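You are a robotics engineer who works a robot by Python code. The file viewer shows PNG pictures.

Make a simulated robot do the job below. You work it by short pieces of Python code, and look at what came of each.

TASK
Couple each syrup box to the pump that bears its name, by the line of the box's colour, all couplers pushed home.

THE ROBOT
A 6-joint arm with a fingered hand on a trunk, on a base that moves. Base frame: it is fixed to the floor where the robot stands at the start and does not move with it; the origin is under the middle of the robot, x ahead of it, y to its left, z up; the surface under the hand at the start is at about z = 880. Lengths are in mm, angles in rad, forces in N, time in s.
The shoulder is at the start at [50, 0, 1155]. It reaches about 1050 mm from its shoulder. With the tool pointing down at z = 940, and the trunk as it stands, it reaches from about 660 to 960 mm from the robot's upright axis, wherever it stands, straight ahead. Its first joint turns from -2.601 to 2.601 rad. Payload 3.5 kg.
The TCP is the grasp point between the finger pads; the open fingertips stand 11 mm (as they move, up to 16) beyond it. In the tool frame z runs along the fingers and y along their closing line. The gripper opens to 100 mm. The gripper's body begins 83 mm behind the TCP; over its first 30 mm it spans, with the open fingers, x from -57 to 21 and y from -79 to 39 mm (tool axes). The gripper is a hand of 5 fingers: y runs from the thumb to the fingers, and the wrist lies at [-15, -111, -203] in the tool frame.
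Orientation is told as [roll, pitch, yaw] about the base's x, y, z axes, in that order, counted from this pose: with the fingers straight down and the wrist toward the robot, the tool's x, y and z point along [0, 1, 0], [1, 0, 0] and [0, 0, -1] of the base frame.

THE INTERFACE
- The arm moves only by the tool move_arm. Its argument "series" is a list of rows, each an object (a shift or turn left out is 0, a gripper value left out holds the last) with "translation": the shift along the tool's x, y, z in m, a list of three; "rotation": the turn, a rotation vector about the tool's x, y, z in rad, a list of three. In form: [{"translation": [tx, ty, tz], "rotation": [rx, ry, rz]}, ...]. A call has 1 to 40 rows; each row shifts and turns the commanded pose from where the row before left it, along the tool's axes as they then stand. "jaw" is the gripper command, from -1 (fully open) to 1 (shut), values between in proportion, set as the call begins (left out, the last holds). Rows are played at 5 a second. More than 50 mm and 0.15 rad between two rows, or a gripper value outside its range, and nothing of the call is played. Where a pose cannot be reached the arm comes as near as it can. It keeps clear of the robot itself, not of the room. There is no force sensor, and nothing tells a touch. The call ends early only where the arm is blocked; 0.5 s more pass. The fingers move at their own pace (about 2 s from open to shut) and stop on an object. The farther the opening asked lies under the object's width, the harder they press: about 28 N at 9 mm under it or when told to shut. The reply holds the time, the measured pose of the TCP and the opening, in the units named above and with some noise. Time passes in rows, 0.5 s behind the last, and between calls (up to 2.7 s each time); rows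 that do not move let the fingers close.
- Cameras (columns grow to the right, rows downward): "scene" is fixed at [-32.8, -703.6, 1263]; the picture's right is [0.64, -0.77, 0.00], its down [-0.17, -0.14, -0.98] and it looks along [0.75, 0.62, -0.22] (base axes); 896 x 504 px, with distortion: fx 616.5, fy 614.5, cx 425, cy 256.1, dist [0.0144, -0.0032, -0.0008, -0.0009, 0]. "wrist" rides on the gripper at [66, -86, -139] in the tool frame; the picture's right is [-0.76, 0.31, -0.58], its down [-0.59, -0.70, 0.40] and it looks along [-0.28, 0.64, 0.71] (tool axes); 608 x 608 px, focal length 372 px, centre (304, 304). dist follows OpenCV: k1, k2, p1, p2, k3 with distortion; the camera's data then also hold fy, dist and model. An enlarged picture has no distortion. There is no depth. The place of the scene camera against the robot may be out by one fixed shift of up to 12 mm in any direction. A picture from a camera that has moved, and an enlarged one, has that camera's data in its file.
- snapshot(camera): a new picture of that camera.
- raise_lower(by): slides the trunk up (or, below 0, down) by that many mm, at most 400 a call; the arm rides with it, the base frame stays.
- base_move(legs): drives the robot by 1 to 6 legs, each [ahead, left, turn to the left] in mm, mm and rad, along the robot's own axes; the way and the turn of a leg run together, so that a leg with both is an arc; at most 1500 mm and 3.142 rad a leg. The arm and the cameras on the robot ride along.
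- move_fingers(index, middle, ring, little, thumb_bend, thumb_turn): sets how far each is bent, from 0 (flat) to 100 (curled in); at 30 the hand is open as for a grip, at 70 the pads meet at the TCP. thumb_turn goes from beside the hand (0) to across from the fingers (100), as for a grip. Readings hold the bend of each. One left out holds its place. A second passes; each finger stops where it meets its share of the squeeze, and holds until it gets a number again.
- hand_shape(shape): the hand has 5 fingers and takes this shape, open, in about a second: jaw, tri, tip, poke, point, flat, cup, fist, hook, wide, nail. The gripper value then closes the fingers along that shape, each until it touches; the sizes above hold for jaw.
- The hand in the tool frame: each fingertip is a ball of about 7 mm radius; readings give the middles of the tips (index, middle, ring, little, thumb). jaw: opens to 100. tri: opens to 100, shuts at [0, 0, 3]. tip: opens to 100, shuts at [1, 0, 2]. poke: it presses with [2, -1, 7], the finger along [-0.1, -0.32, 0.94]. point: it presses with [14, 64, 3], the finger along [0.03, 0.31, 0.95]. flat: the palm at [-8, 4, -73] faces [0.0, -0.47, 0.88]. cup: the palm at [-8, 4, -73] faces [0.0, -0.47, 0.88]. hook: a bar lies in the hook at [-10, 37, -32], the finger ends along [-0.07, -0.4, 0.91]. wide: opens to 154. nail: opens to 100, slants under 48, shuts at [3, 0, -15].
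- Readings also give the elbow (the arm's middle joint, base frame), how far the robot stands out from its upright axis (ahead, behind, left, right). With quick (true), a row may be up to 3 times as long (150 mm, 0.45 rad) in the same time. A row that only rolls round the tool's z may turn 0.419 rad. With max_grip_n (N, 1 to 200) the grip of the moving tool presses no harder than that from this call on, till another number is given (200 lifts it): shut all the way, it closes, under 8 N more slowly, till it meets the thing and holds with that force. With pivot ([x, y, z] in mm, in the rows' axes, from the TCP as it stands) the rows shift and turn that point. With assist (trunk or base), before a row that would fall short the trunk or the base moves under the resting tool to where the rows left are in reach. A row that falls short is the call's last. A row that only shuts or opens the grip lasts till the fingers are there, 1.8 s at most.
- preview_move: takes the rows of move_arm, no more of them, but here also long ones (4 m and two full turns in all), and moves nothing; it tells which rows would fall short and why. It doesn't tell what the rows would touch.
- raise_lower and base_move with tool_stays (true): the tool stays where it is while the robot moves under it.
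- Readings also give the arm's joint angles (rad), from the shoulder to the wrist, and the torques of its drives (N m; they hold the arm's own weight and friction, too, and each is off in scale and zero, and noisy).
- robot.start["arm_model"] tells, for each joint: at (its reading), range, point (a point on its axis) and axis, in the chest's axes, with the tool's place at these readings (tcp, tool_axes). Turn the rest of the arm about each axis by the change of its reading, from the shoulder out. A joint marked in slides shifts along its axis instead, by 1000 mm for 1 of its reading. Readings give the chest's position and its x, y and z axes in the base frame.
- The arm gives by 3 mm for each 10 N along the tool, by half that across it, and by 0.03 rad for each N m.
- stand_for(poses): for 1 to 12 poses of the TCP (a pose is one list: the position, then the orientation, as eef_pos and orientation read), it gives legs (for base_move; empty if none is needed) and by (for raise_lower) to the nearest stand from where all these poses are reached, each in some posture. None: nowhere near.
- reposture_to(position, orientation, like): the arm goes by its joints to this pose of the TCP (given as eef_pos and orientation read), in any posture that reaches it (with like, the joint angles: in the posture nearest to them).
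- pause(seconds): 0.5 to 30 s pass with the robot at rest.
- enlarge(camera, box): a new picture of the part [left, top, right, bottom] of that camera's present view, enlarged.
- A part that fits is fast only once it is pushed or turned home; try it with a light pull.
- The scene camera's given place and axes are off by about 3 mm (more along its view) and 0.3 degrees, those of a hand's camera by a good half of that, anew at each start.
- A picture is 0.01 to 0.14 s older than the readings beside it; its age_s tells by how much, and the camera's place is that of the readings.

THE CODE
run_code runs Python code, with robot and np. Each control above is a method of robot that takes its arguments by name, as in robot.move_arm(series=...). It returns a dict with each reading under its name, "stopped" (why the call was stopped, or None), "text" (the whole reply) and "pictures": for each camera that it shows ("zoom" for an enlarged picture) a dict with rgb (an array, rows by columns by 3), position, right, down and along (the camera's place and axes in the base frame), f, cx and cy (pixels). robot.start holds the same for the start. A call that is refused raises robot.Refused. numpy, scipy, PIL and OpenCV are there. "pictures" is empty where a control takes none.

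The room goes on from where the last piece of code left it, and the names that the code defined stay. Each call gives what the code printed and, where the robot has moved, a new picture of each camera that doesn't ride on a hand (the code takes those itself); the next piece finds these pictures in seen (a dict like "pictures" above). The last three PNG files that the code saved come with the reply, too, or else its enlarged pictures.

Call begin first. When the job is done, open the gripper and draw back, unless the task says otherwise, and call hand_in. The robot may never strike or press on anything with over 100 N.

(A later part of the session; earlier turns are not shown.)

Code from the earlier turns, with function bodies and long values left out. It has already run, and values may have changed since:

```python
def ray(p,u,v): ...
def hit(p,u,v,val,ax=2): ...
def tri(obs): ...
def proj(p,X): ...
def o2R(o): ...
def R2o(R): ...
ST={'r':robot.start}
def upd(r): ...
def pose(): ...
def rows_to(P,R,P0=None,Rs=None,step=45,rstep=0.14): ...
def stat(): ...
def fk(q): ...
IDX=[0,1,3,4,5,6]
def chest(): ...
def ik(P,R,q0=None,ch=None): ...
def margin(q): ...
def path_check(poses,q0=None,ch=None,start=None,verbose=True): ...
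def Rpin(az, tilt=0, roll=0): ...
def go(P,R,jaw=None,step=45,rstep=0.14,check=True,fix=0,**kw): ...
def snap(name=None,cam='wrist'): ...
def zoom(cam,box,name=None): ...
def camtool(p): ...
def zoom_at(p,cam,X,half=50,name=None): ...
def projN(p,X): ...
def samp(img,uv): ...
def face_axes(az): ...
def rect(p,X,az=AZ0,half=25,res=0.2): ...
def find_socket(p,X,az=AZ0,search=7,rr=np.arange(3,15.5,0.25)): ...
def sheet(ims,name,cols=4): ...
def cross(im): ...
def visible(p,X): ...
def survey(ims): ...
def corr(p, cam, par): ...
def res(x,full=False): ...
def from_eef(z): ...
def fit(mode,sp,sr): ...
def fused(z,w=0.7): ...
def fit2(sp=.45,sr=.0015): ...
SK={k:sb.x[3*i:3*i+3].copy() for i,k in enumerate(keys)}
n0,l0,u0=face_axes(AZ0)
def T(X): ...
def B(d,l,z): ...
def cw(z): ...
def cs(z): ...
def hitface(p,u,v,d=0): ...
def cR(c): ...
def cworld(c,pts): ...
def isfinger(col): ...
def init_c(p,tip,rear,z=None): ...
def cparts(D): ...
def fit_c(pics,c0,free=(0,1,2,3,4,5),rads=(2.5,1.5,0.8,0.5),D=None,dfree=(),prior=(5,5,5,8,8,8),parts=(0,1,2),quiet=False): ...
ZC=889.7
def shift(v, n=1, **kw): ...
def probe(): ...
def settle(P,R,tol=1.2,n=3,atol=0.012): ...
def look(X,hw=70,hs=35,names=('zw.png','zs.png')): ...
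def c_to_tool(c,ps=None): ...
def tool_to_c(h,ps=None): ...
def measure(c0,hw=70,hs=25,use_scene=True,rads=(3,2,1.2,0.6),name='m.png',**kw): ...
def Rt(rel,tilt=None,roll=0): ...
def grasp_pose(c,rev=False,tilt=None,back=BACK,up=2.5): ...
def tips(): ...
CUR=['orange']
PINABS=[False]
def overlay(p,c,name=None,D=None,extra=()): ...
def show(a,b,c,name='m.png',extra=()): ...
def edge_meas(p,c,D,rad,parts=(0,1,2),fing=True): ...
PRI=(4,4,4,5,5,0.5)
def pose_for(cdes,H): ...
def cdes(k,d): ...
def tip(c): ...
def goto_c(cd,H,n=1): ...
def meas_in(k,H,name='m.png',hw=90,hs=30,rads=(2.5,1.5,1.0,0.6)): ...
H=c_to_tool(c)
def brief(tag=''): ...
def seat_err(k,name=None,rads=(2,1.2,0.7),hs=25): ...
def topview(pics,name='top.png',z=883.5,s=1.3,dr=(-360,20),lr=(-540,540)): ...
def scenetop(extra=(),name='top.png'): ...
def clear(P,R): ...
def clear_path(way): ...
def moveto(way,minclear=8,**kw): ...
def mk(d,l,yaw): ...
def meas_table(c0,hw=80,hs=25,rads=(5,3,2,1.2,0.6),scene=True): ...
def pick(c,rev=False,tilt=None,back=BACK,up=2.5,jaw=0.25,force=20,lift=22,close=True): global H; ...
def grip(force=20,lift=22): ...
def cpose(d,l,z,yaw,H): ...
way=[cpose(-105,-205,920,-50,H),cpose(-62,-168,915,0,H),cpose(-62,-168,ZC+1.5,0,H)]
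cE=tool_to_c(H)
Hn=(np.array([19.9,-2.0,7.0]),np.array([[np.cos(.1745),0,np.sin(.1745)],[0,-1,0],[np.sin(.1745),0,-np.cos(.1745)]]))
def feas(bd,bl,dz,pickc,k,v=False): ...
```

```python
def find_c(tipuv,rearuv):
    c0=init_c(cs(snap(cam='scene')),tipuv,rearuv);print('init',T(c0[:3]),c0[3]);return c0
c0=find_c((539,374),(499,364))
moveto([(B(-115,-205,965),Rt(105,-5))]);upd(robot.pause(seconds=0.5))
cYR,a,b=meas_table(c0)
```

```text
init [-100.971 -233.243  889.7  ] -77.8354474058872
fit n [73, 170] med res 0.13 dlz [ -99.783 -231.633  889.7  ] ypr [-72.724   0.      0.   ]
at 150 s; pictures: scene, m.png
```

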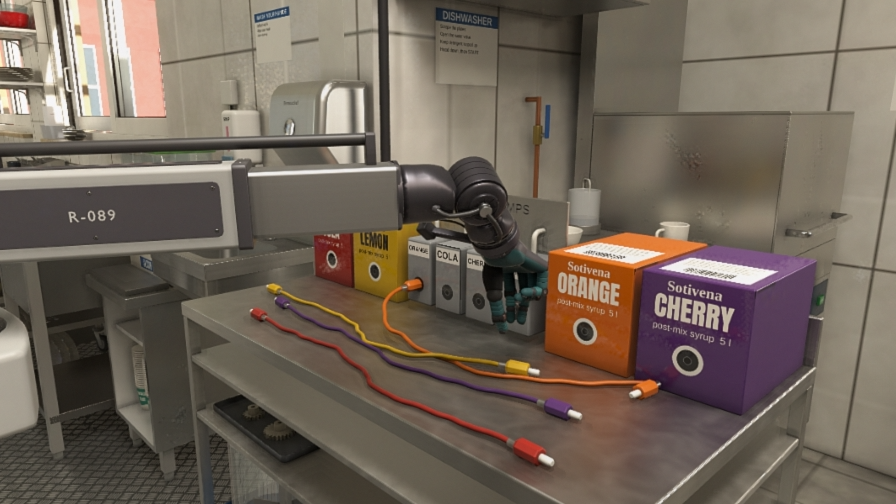

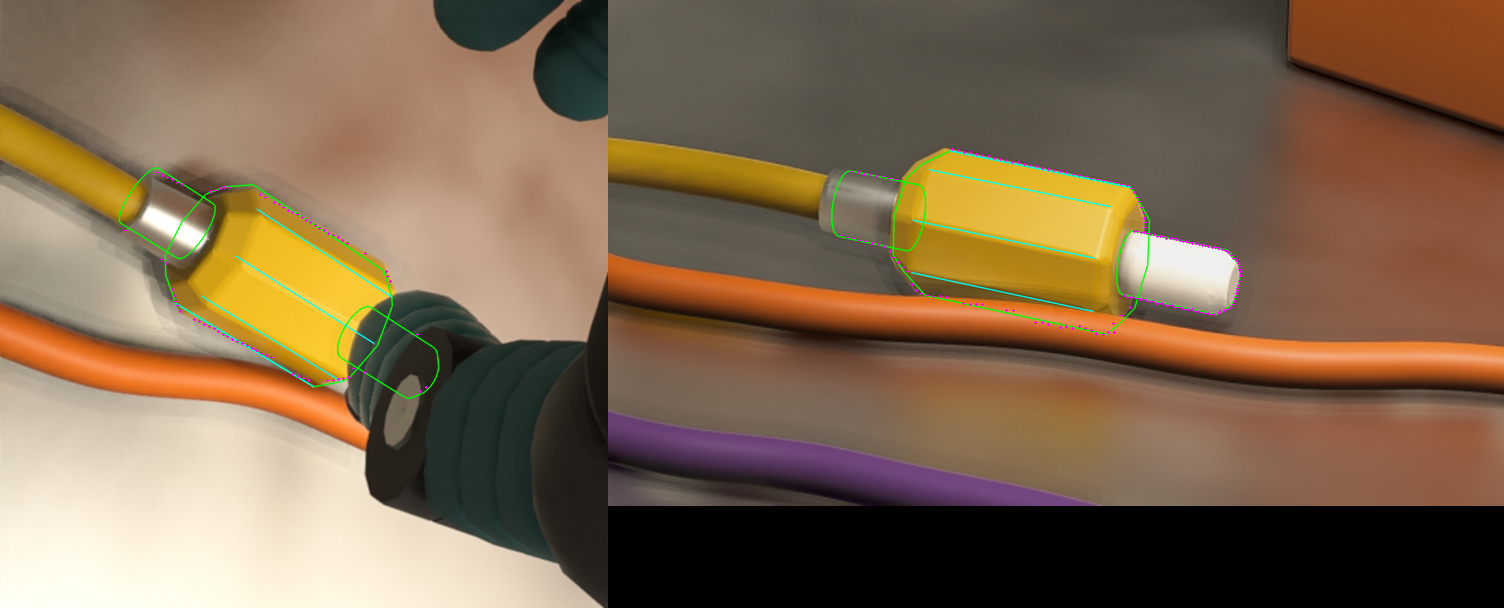

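```python
CUR[0]='orange'
moveto([(B(-130,-260,1000),Rt(70,10)),(B(-95,-360,965),Rt(15,25))]);upd(robot.pause(seconds=0.5))
c0=find_c((631,395),(660,384))
cOR,a,b=meas_table(c0,hw=90);snap('w.png')
```

```text
off [ 0.228  2.176 -2.3  ] 0.009196357102461543
init [ -47.955 -378.957  889.7  ] 170.8988895547673
fit n [144, 109] med res 0.12 dlz [ -50.957 -379.945  889.7  ] ypr [173.816   0.      0.   ]
at 154 s; pictures: scene, m.png, w.png
```

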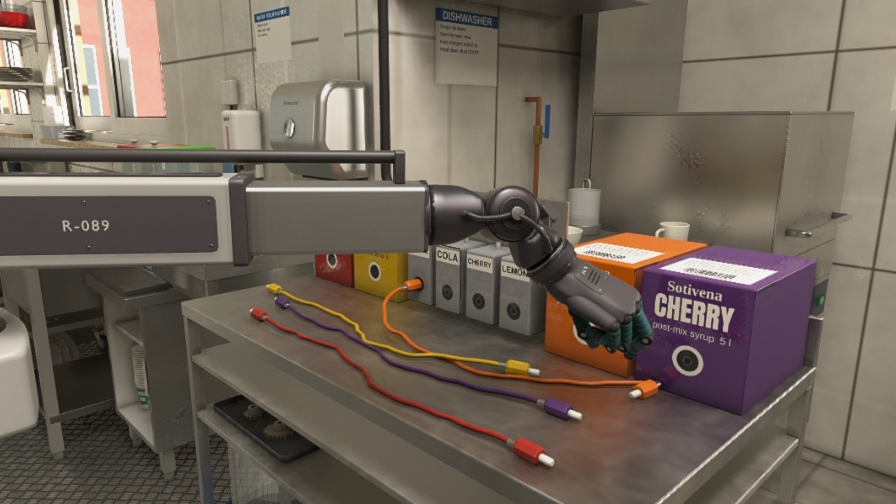

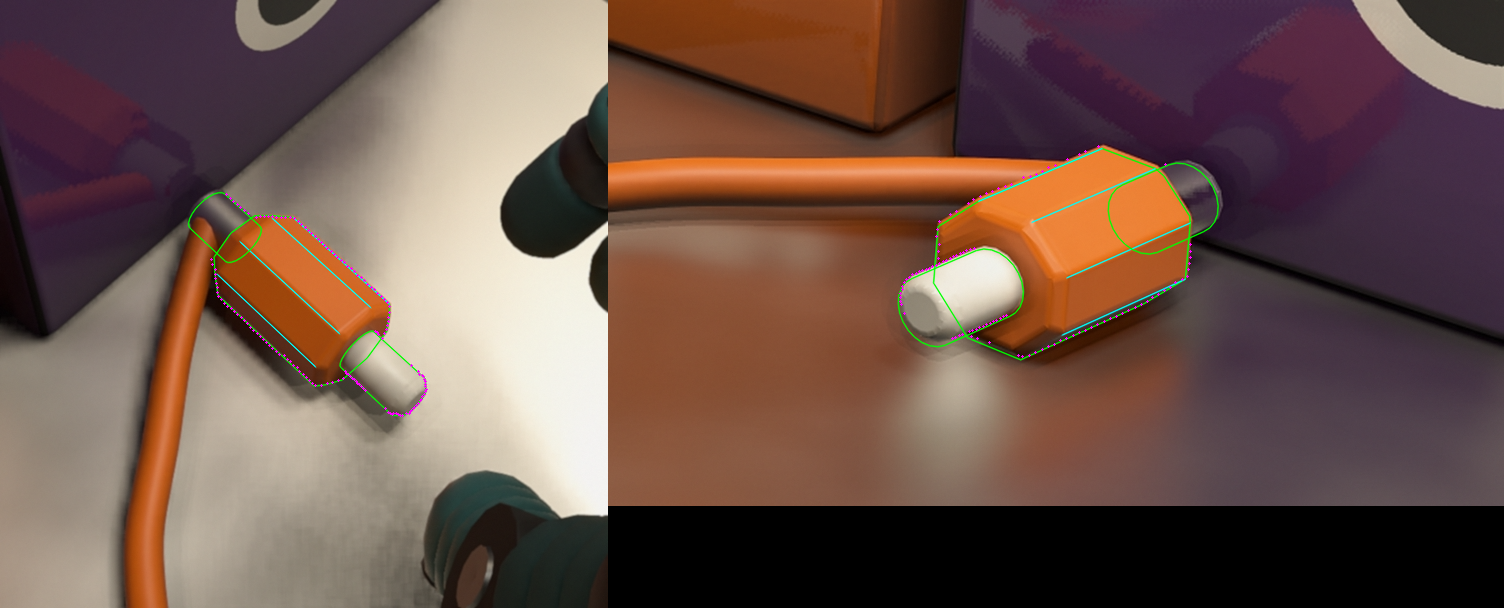

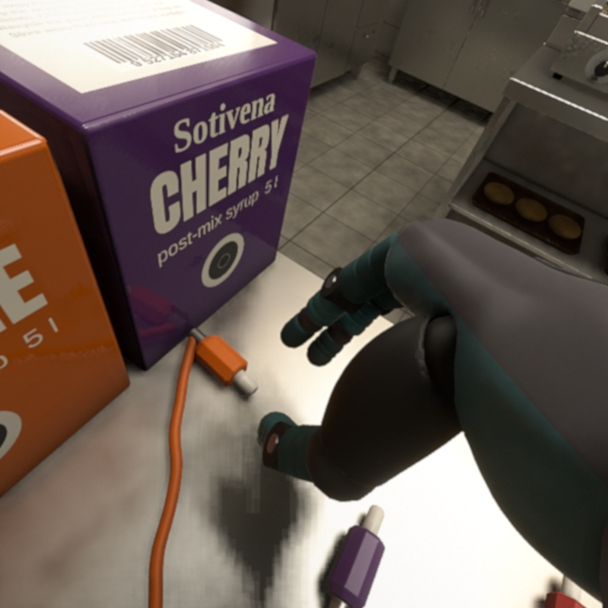

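```python
cg=cOR.copy();cg[3]=180
pick(cg,rev=True,tilt=22,back=13,up=4.2,jaw=0.36,close=False)
a,b=look(cOR[:3],hw=110,hs=30)
```

```text
clear at grasp (8.7, 0)
at [ -37.025 -379.185  919.6  ] err [ 0.932  0.76  -0.3  ] ang 0.006
tips dlz [[-27.4, -402.6, 894.5], [-43.4, -402.3, 888.9], [-36.4, -354.8, 892.8]] grip 33.8
dtau -4.7 err [ 0.546 -0.195  0.5  ]
at 158 s; pictures: scene, zw.png, zs.png
```

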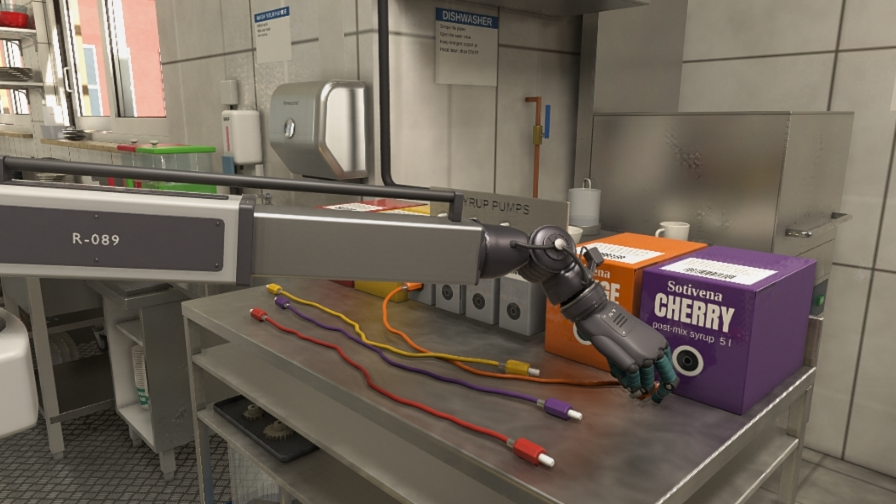

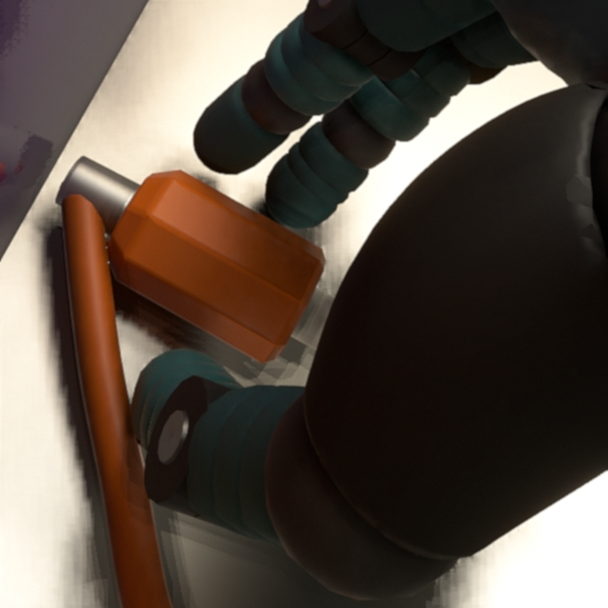

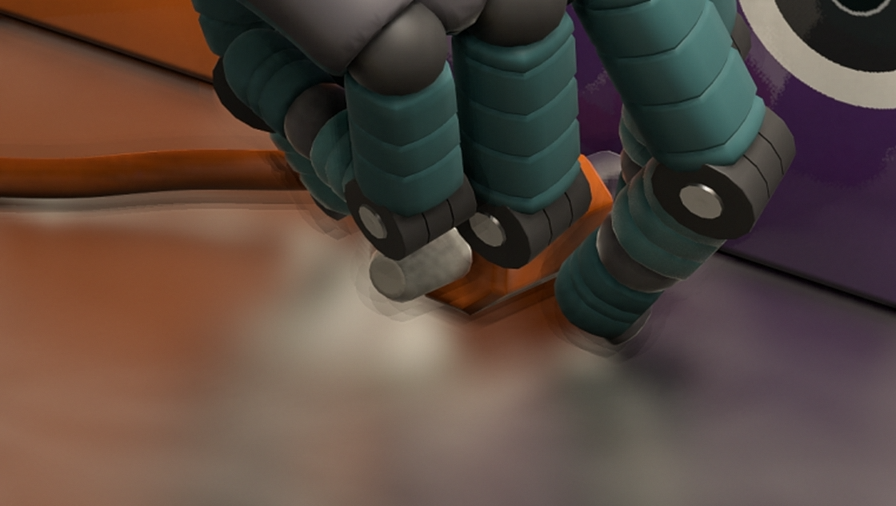

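```python
grip(force=12,lift=7)
way=[cpose(-95,-392,ZC+7,200,H),cpose(-110,-432,ZC+7,270,H)]
moveto(way,step=20,rstep=0.1,minclear=5);tips()
a,b=look(tool_to_c(H)[:3],hw=130,hs=40)
```

```text
tips dlz [[-29.1, -395.1, 894.3], [-44.5, -394.4, 888.4], [-37.0, -364.9, 891.5]] grip 15.9
tips dlz [[-26.7, -395.1, 897.9], [-43.2, -394.2, 890.7], [-36.8, -364.9, 895.3]] grip 15.6
[ 714.359 -431.272  900.9  ] q [ 0.753  1.467  0.     0.211 -0.129 -0.738  0.783] margin 0.51 minq5 0.74
[ 683.479 -459.128  900.9  ] q [ 0.961  1.483  0.     0.331  0.732 -1.324 -0.837] margin 0.00 minq5 0.73
Traceback (most recent call last):
  File "code43", line 4, in <module>
    moveto(way,step=20,rstep=0.1,minclear=5);tips()
    ~~~~~~^^^^^^^^^^^^^^^^^^^^^^^^^^^^^^^^^^
  File "code33", line 21, in moveto
    if w<0.02 or cl[0]<minclear: path_check(way);raise RuntimeError('margin %s %s'%(w,cl))
                                                 ^^^^^^^^^^^^^^^^^^^^^^^^^^^^^^^^^^^^^^^^^
RuntimeError: margin 0.004915406206460193 (13.3, 0)
at 161 s; pictures: scene
```

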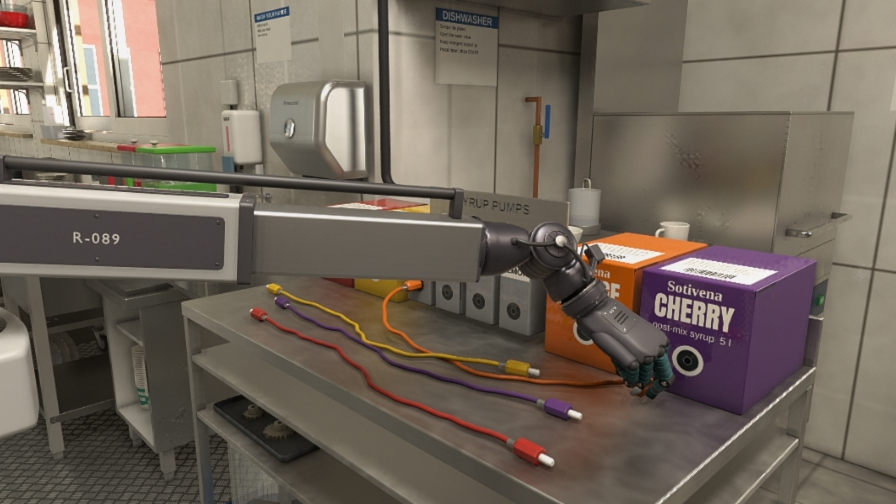

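```python
way=[cpose(-95,-392,ZC+8,200,H),cpose(-130,-425,ZC+25,258,H)]
moveto(way,step=20,rstep=0.1,minclear=5);tips()
a,b=look(tool_to_c(H)[:3],hw=130,hs=50)
```

```text
tips dlz [[-113.7, -406.0, 920.0], [-116.6, -422.9, 912.4], [-143.8, -408.9, 918.0]] grip 13.4
at 165 s; pictures: scene, zw.png, zs.png
```

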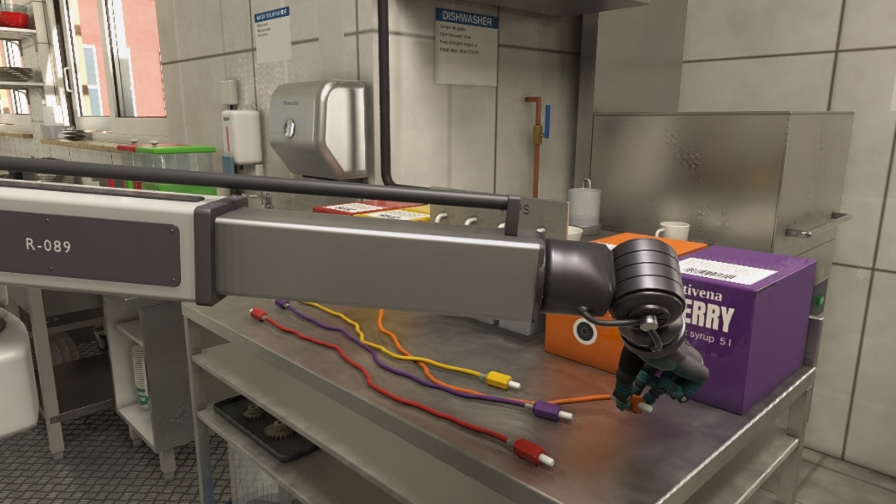

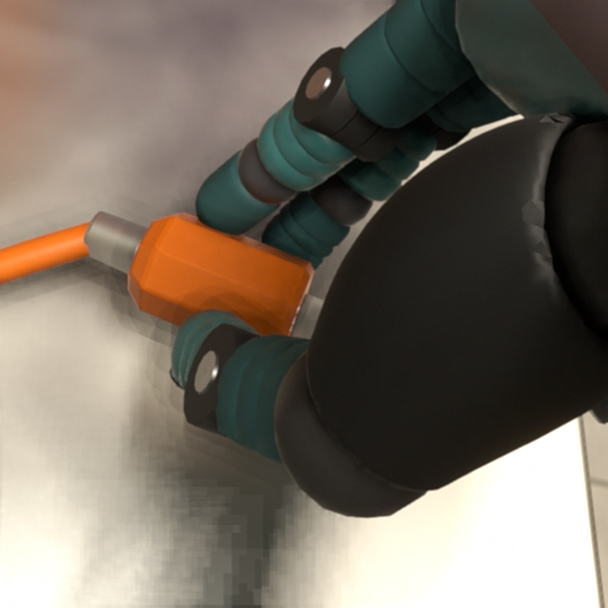

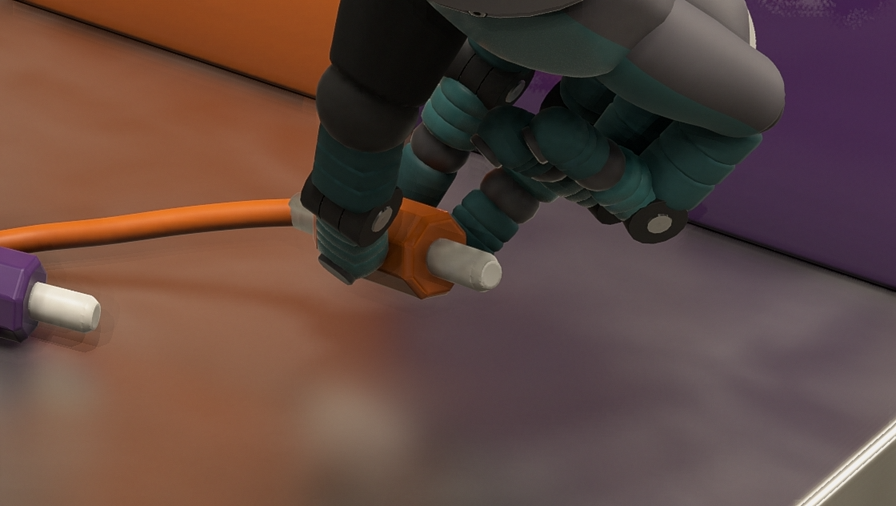

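```python
way=[cpose(-135,-425,ZC+65,258,H),cpose(-205,-440,ZC+65,262,H),cpose(-205,-442,ZC+2,264,H)]
moveto(way[:2],step=20,rstep=0.1,minclear=5);tips()
zoom('scene',[380,300,700,480],'z1.png')
moveto(way[2:],step=12);tips()
zoom('scene',[380,300,700,480],'z2.png')
```

```text
tips dlz [[-190.4, -417.7, 957.8], [-192.0, -434.7, 950.0], [-220.2, -422.7, 955.3]] grip 13.3
tips dlz [[-192.4, -422.5, 897.8], [-191.2, -438.1, 890.2], [-222.0, -427.2, 893.5]] grip 13.3
at 169 s; pictures: scene, z1.png, z2.png
```

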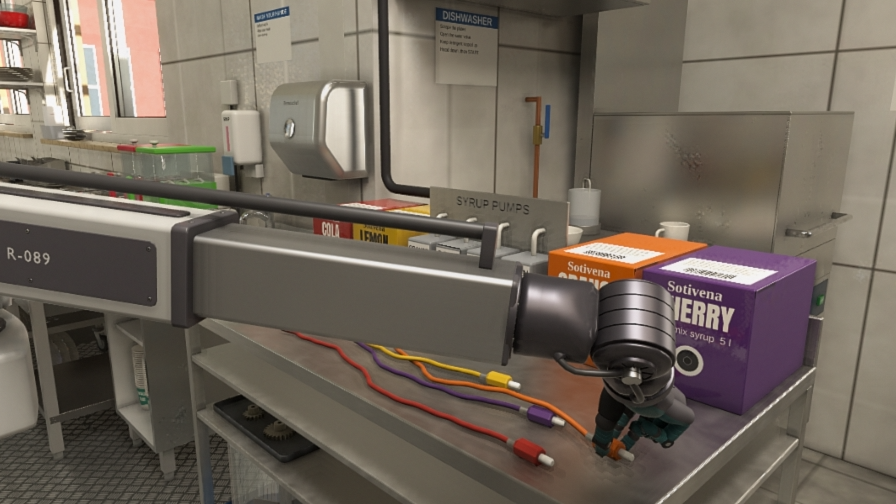

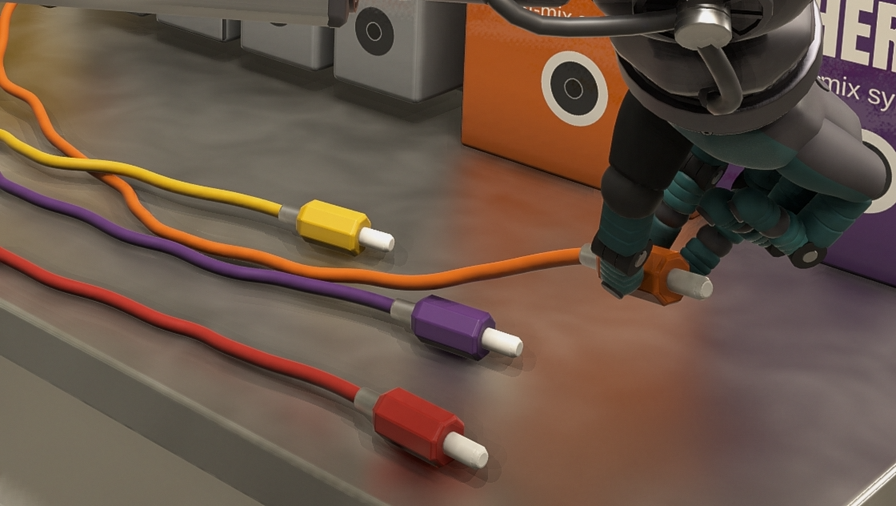

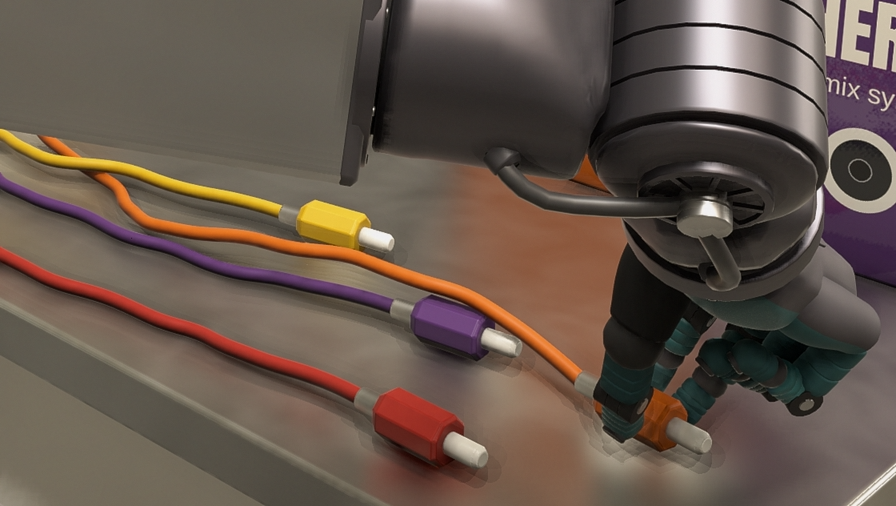

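```python
shift((0,-10,0),2)
upd(robot.move_arm(series=[{}],jaw=0.3));shift((0,0,60),3)
moveto([(B(-190,-330,1060),Rt(60,10)),(B(-170,-130,1060),Rt(30,10))]);upd(robot.pause(seconds=0.5))
pA=cw(snap('w.png'));scenetop([pA])
```

```text
at 176 s; pictures: scene, w.png, top.png
```

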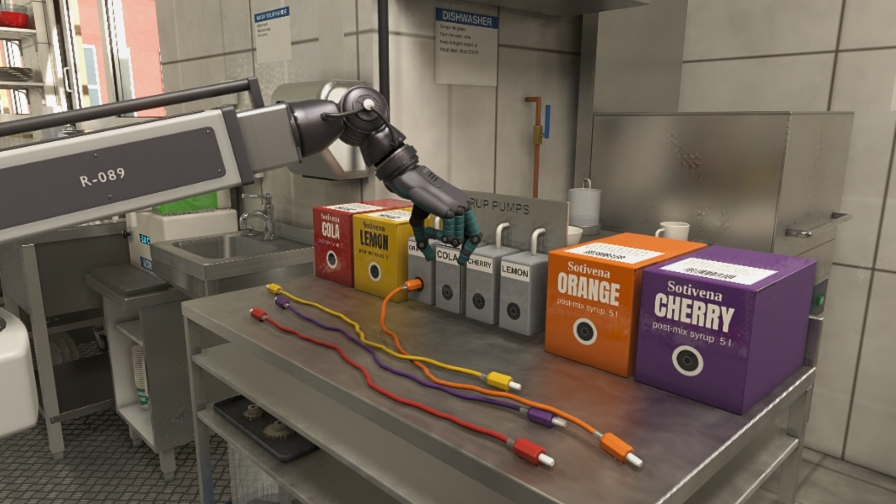

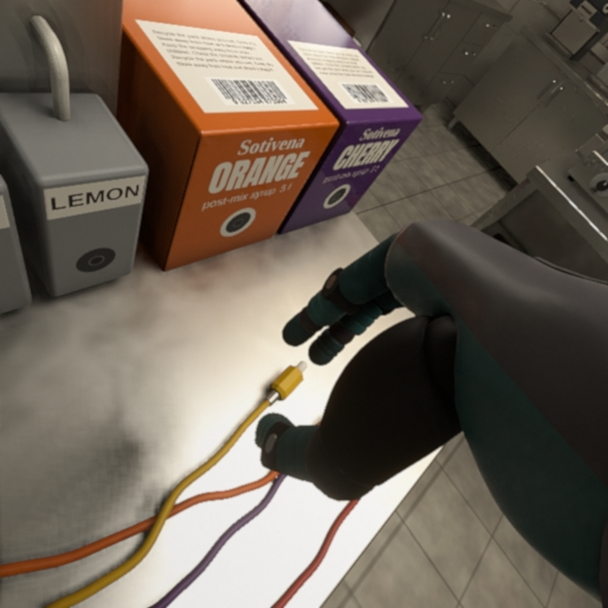

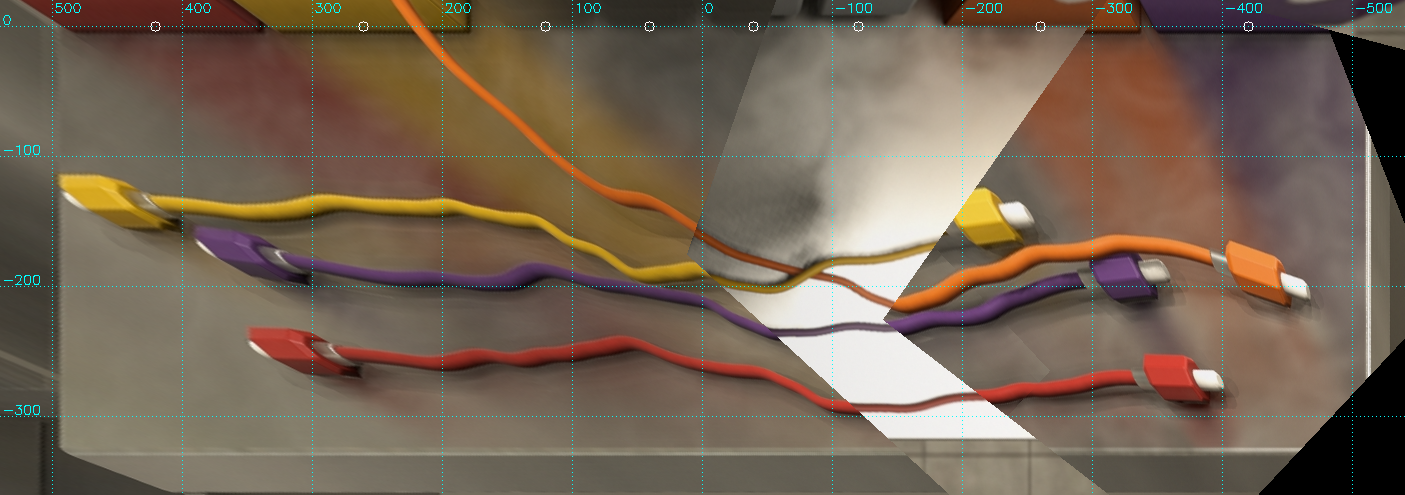

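```python
def base_to(d,l,stay=False):
    x,y,h=ST['r']['robot x, y, heading'];X=B(d,l,0);dx,dy=X[0]-x,X[1]-y
    r=upd(robot.base_move(legs=[[float(dx*np.cos(h)+dy*np.sin(h)),float(-dx*np.sin(h)+dy*np.cos(h)),0.]],tool_stays=stay))
    print('base',T(np.r_[r['robot x, y, heading'][:2],0]),r['robot x, y, heading'][2],'tcp',T(pose()[0]))
r=upd(robot.raise_lower(by=55));print(r['trunk travel left (down, up)'],r['chest position'])
base_to(-745,125)
CUR[0]='yellow'
c0=find_c((519,387),(482,374))
print(clear(*grasp_pose(c0)))
P,R=grasp_pose(c0)
way=[(B(-170,-180,1050),Rt(-25)),(P+[0,0,60]-12*n0,R)]
path_check(way+[(P,R)]);moveto(way);upd(robot.pause(seconds=0.5))
cYR,a,b=meas_table(c0)
```

```text
[-705.0, 5.0] [49.5, 129.7, 1209.7]
base [-744.356  127.29     0.   ] -0.0 tcp [-108.559  -90.092 1117.6  ]
init [-155.113 -240.909  889.7  ] -86.24460032121989
(8.4, 2)
[ 653.358 -214.56  1050.   ] q [ 0.469  1.635  0.     0.085 -0.659 -1.538  1.709] margin 0.23 minq5 1.24
[ 649.882 -255.395  952.2  ] q [ 0.559  1.483  0.     0.226 -0.463 -1.973  2.623] margin 0.03 minq5 1.62
[ 661.79  -256.872  892.2  ] q [ 0.552  1.402  0.     0.245 -0.446 -1.903  2.668] margin 0.07 minq5 1.90
off [-2.142 -2.16   0.2  ] 0.003095842624754819
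fit n [113, 159] med res 0.12 dlz [-157.153 -242.334  889.7  ] ypr [-81.627   0.      0.   ]
at 183 s; pictures: scene, m.png
```

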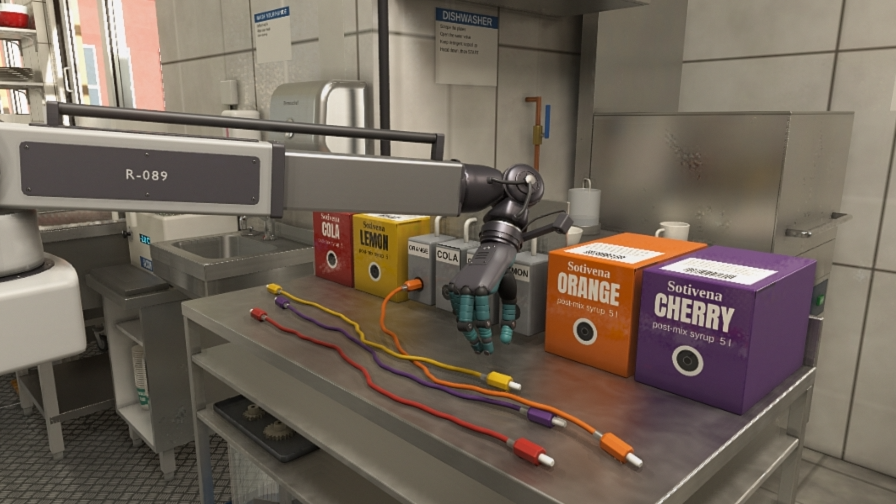

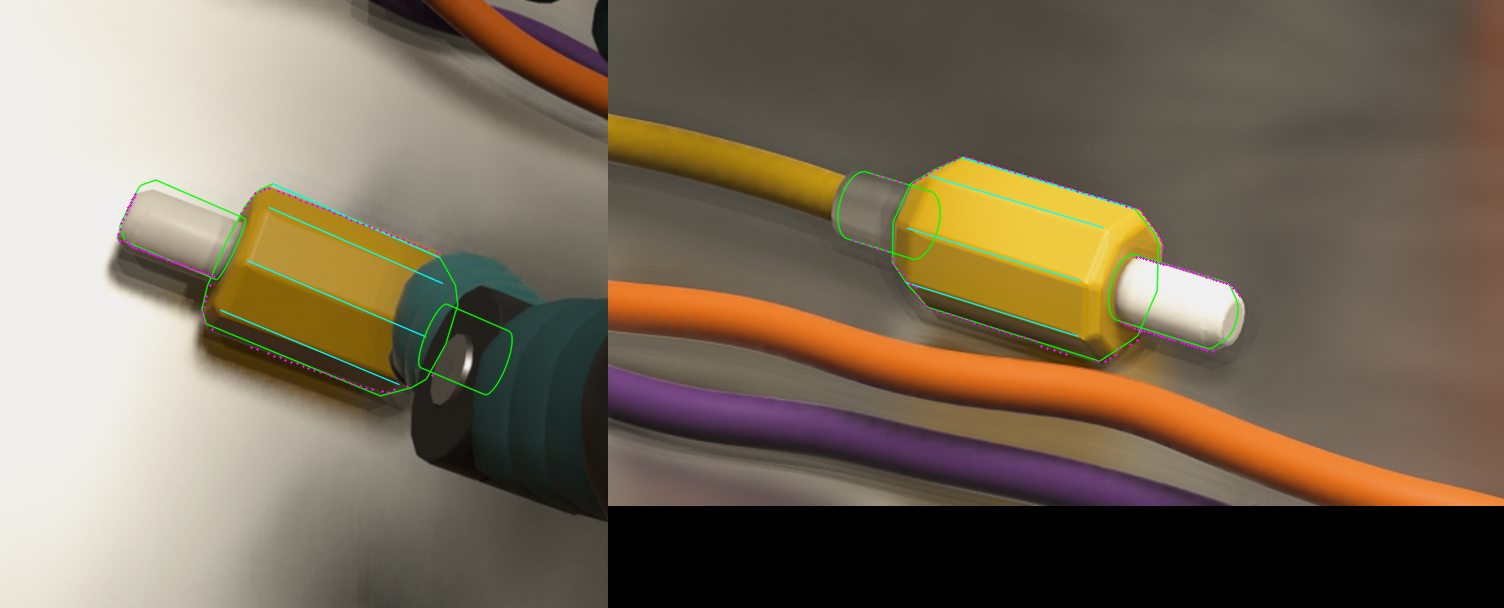

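```python
pick(cYR,jaw=0.38,close=False)
a,b=look(cYR[:3],hw=110,hs=30)
zoom('scene',[400,190,640,400],'z1.png')
```

```text
clear at grasp (17.2, 2)
at [-160.107 -222.042  919.   ] err [-0.041  0.505  0.8  ] ang 0.004
tips dlz [[-180.6, -233.7, 892.2], [-182.9, -217.2, 887.6], [-136.9, -219.3, 891.1]] grip 30.5
dtau -2.6 err [0.405 0.158 1.6  ]
at 185 s; pictures: scene, zw.png, zs.png, z1.png
```

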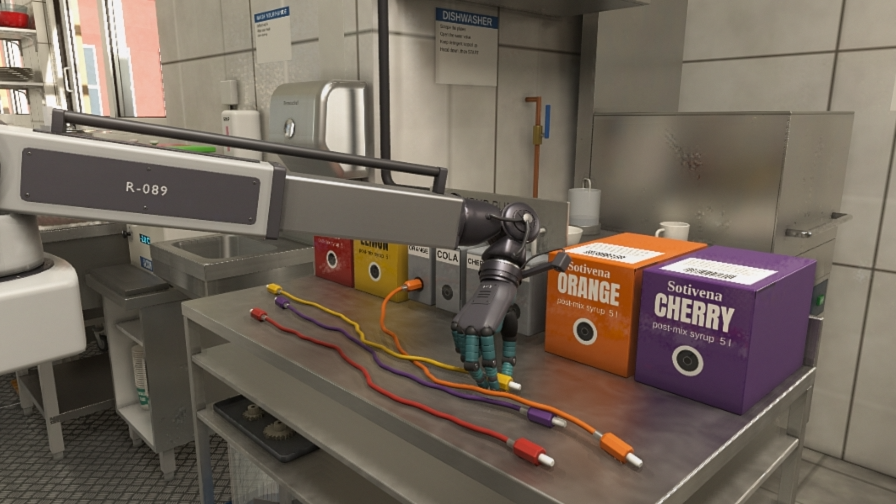

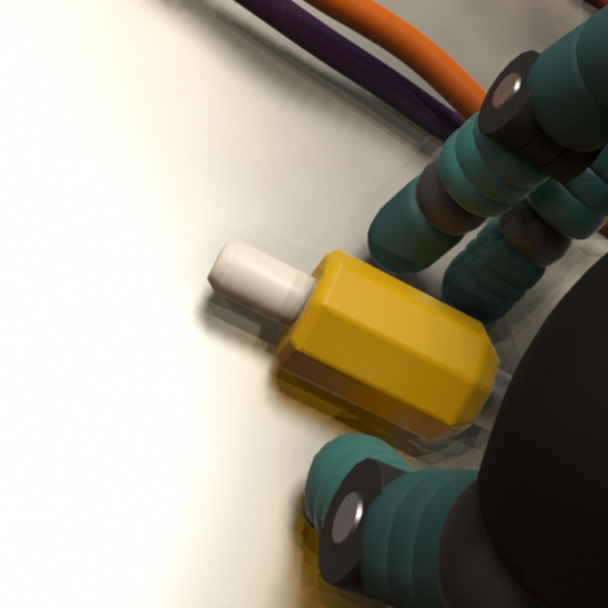

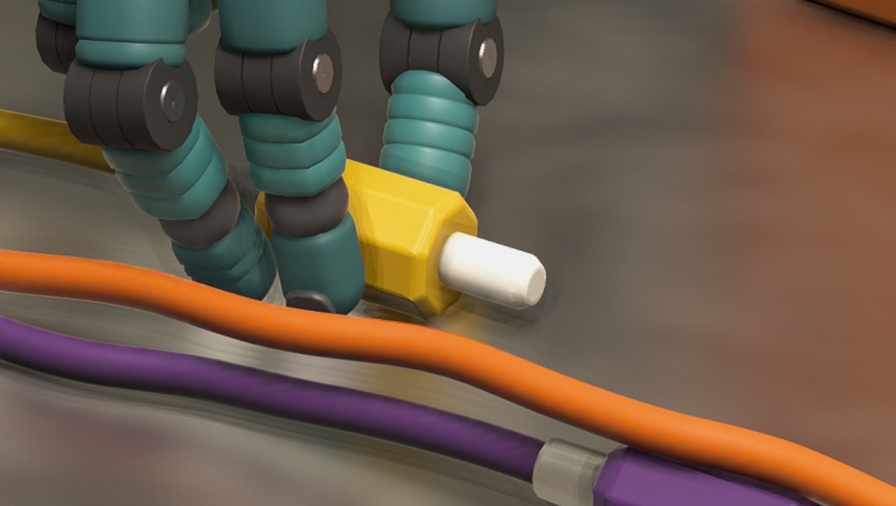

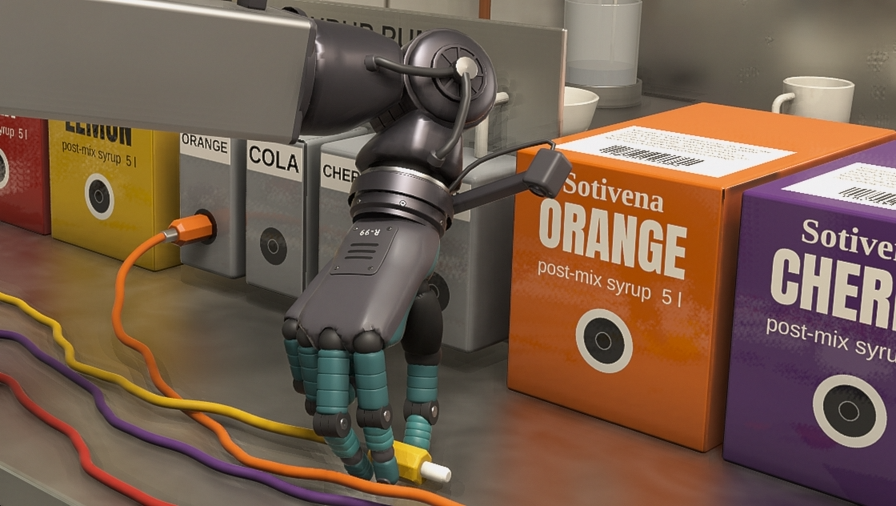

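```python
shift((0,0,-1.2));grip(20,25)
c,a,b=measure(tool_to_c(H),rads=(3,2,1.2,0.8,0.5),prior=PRI);print(H[0],c_to_tool(c));H=c_to_tool(c)
K='p_lemon'
way=[cpose(-135,-228,935,-55,H),cpose(-85,-175,940,-15,H),pose_for(cdes(K,-40),H)]
print(clear_path(way));path_check(way+[pose_for(cdes(K,3),H)])
```

```text
tips dlz [[-172.7, -232.9, 891.7], [-175.4, -215.5, 888.2], [-144.2, -221.0, 891.3]] grip 15.4
tips dlz [[-171.5, -233.1, 912.9], [-174.0, -216.1, 909.9], [-142.7, -220.6, 913.8]] grip 13.6
fit n [113, 129] med res 0.07 dlz [-154.604 -242.535  911.661] ypr [-81.856  -2.02    0.025]
[19.262 -0.     5.935] (array([19.357, -1.212,  7.344]), array([[ 0.978,  0.002,  0.21 ],
       [ 0.002, -1.   , -0.001],
       [ 0.21 ,  0.002, -0.978]]))
(33.7, 2)
[ 671.487 -249.011  938.12 ] q [ 0.492  1.453  0.     0.175 -0.638 -1.672  2.237] margin 0.18 minq5 1.67
[ 718.89  -213.537  943.12 ] q [ 0.435  1.45   0.     0.118 -0.666 -1.275  1.734] margin 0.43 minq5 1.28
[ 769.248 -169.793  937.629] q [ 0.366  1.441  0.     0.121 -0.635 -1.152  1.577] margin 0.59 minq5 1.15
[ 811.921 -175.086  937.629] q [ 0.35   1.45   0.     0.163 -0.637 -1.169  1.585] margin 0.79 minq5 1.17
at 189 s; pictures: scene, m.png
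```

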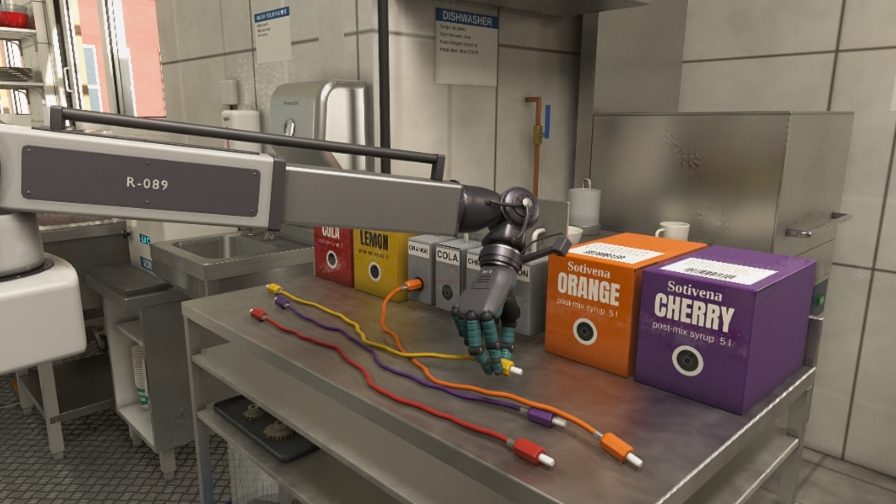

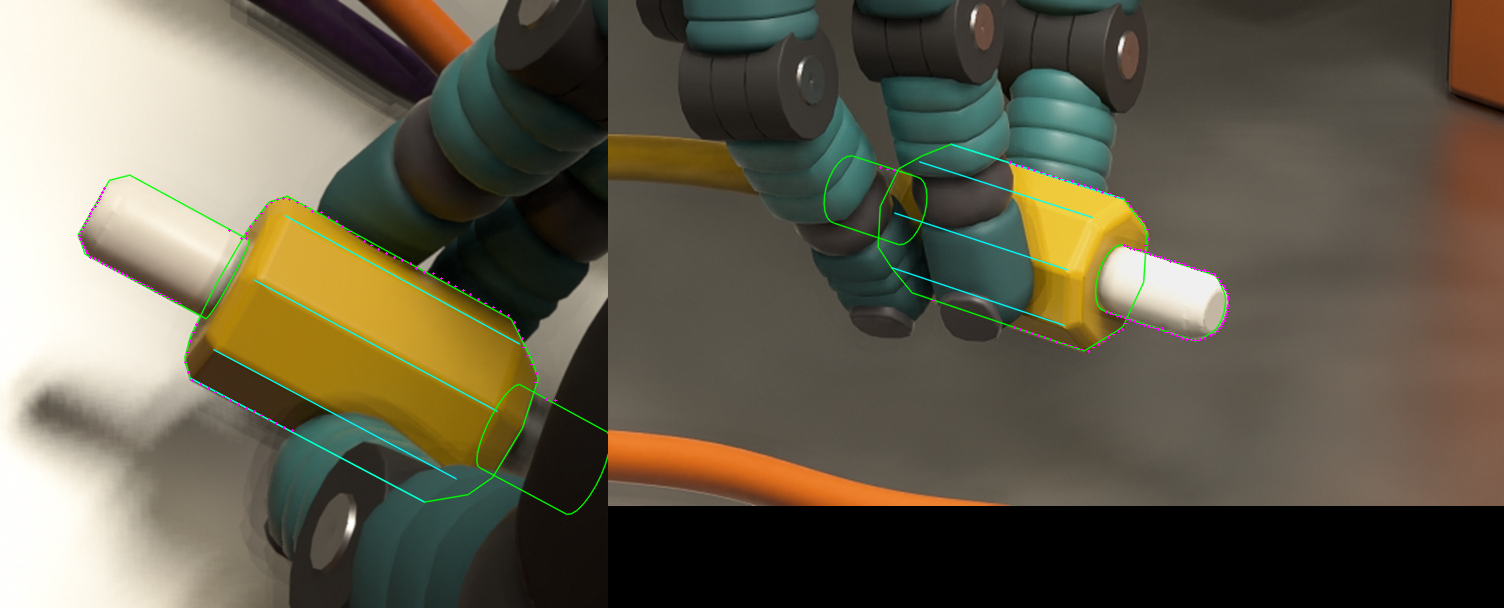

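```python
moveto(way,step=22,rstep=0.1);tips()
c,a,b=meas_in(K,H,hw=100,hs=35);H=c_to_tool(c);print(H[0])
```

```text
tips dlz [[-51.4, -134.0, 933.7], [-67.4, -133.5, 930.6], [-60.0, -103.4, 933.5]] grip 12.9
fit n [84, 64] med res 0.08 dlz [ -40.154 -118.58   933.489] ypr [-1.235  1.913  0.118]
tip rel socket dlz [-24.129   1.125  -0.486] front [-40.116   1.47   -1.02 ] grip 12.9 tau [-0.15, 17.08, 0.06, -4.45, -0.64, 0.24, -0.06]
[19.794 -2.234  6.71 ]
at 194 s; pictures: scene, m.png
```

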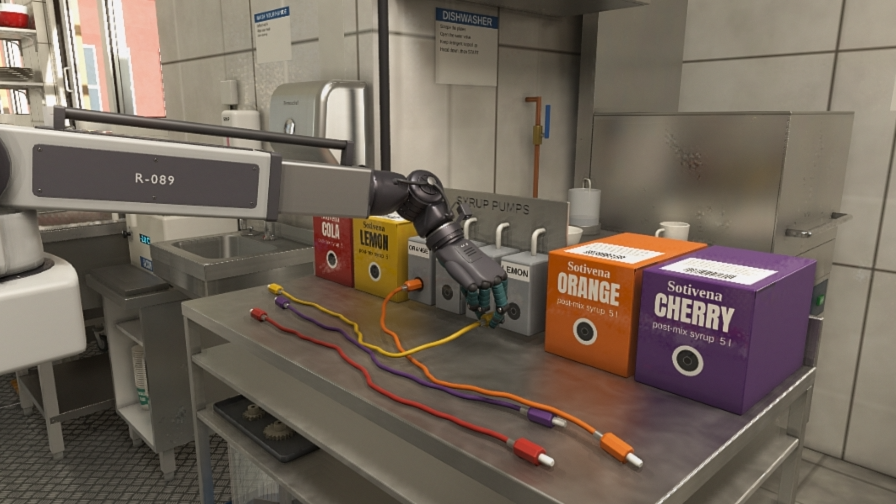

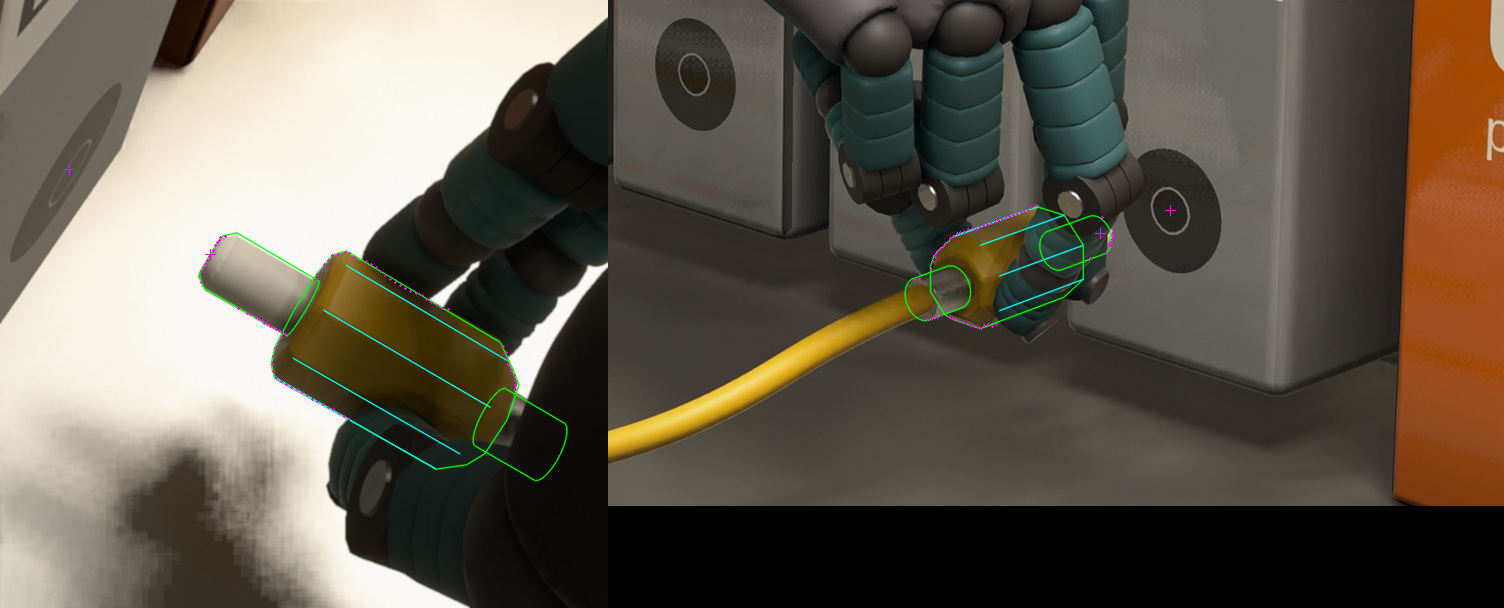

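```python
PINABS[0]=True
goto_c(cdes(K,-21),H)
c,a,b=meas_in(K,H,rads=(2,1.25,1.0,0.6));print(c_to_tool(c)[0],'pred',T(tip(tool_to_c(H)))-T(SK[K]))
```

```text
fit n [155, 48] med res 0.10 dlz [ -21.402 -119.476  935.551] ypr [ 0.506 -0.497  0.301]
tip rel socket dlz [-5.365  0.715  0.904] front [-21.364   0.574   1.043] grip 12.9 tau [-0.54, 16.96, 0.69, -3.89, -0.87, 0.34, -0.16]
[18.906 -1.748  7.954] pred [-4.718  1.172  2.366]
at 195 s; pictures: scene, m.png
```

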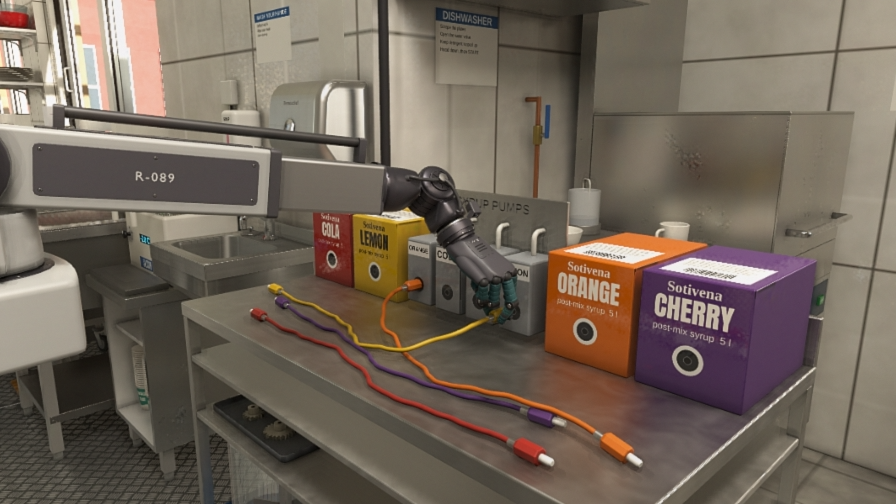

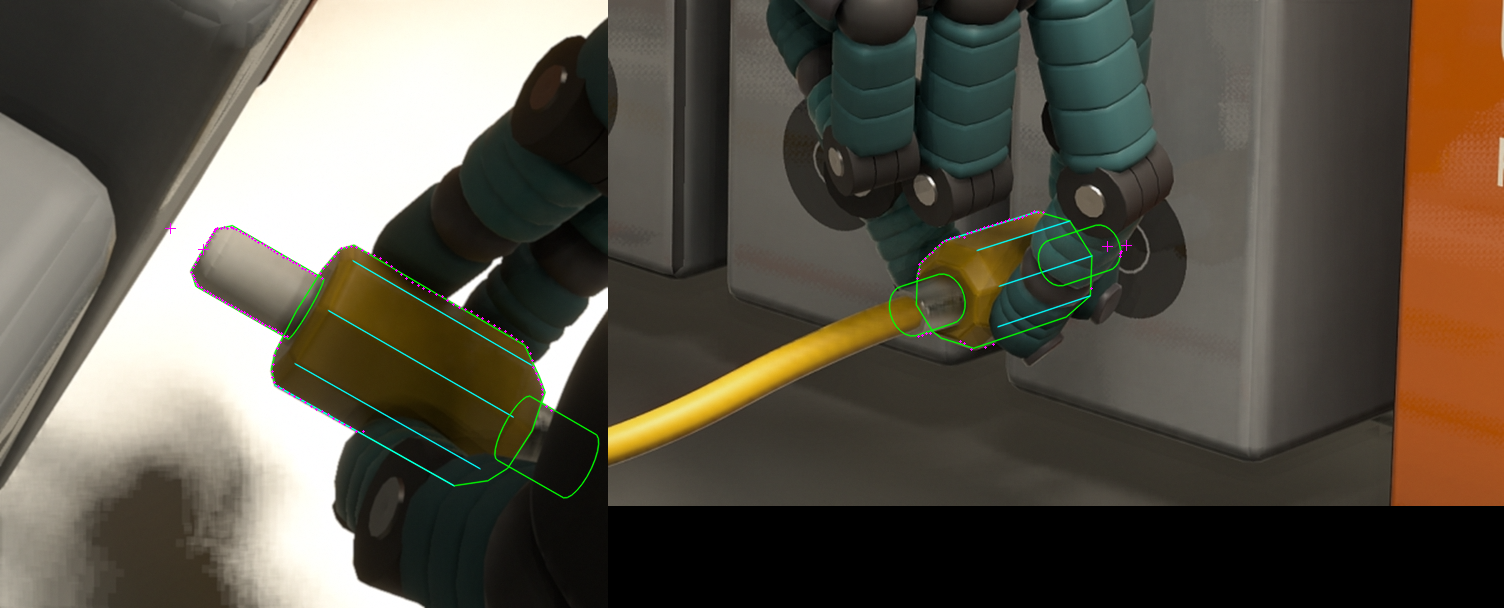

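```python
def force(tau0):
    q=np.array(ST['r']['joint angles']);J=[]
    for i in IDX:
        dq=np.zeros(7);dq[i]=1e-4;J.append((fk(q+dq)[0]-fk(q)[0])/1e-4/1000)
    J=np.array(J)@chest()[1].T;w=1/np.array([.8,.8,1.5,.15,.15,.1])
    F=np.linalg.lstsq(J*w[:,None],(np.array(ST['r']['joint torques'])-tau0)[IDX]*w,rcond=None)[0]
    return np.array([F@n0,F@l0,F[2]])
def brief(tag=''):
    F=force(TAU0);fr=T(tool_to_c(H)[:3])-T(SK[K]);print(tag,'front',fr.round(1),'F',F.round(1),'grip',ST['r']['grip_width']);return fr,F
def push_in(c,Fend=16):
    global H,TAU0
    H=c_to_tool(c);TAU0=np.array(ST['r']['joint torques'])
    e=T(tip(c))-T(SK[K])
    shift((-e[0]+1,-e[1],-e[2]),2);brief()
    for i in range(12):
        shift((3.5,0,0),2);fr,F=brief()
        if fr[0]<-11 and F[0]>7: print('resists early');return False
        if F[0]>Fend: break
    seat_err(K,'m.png');return True
push_in(c)
```

```text
front [-16.1  -0.2  -0.9] F [-0.2  0.4  0.3] grip 12.9
 front [-13.6  -1.4  -1.1] F [ 0.5 -0.5  1.6] grip 14.5
 front [-9.8 -1.1 -0.9] F [ 2.5 -0.1  3. ] grip 14.8
 front [-7.8 -0.7 -0.1] F [2.8 0.2 2.4] grip 14.6
 front [-5.  -0.6 -0.7] F [ 6.3 -0.2  1.5] grip 14.7
 front [-3.5 -2.2  0.1] F [10.7 -0.1  2.7] grip 14.4
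 front [-2.  -1.8 -0.1] F [16.8 -0.8  2.2] grip 14.4
p_lemon gap along axis 1.98  dz -0.16
at 200 s; pictures: scene, m.png
```

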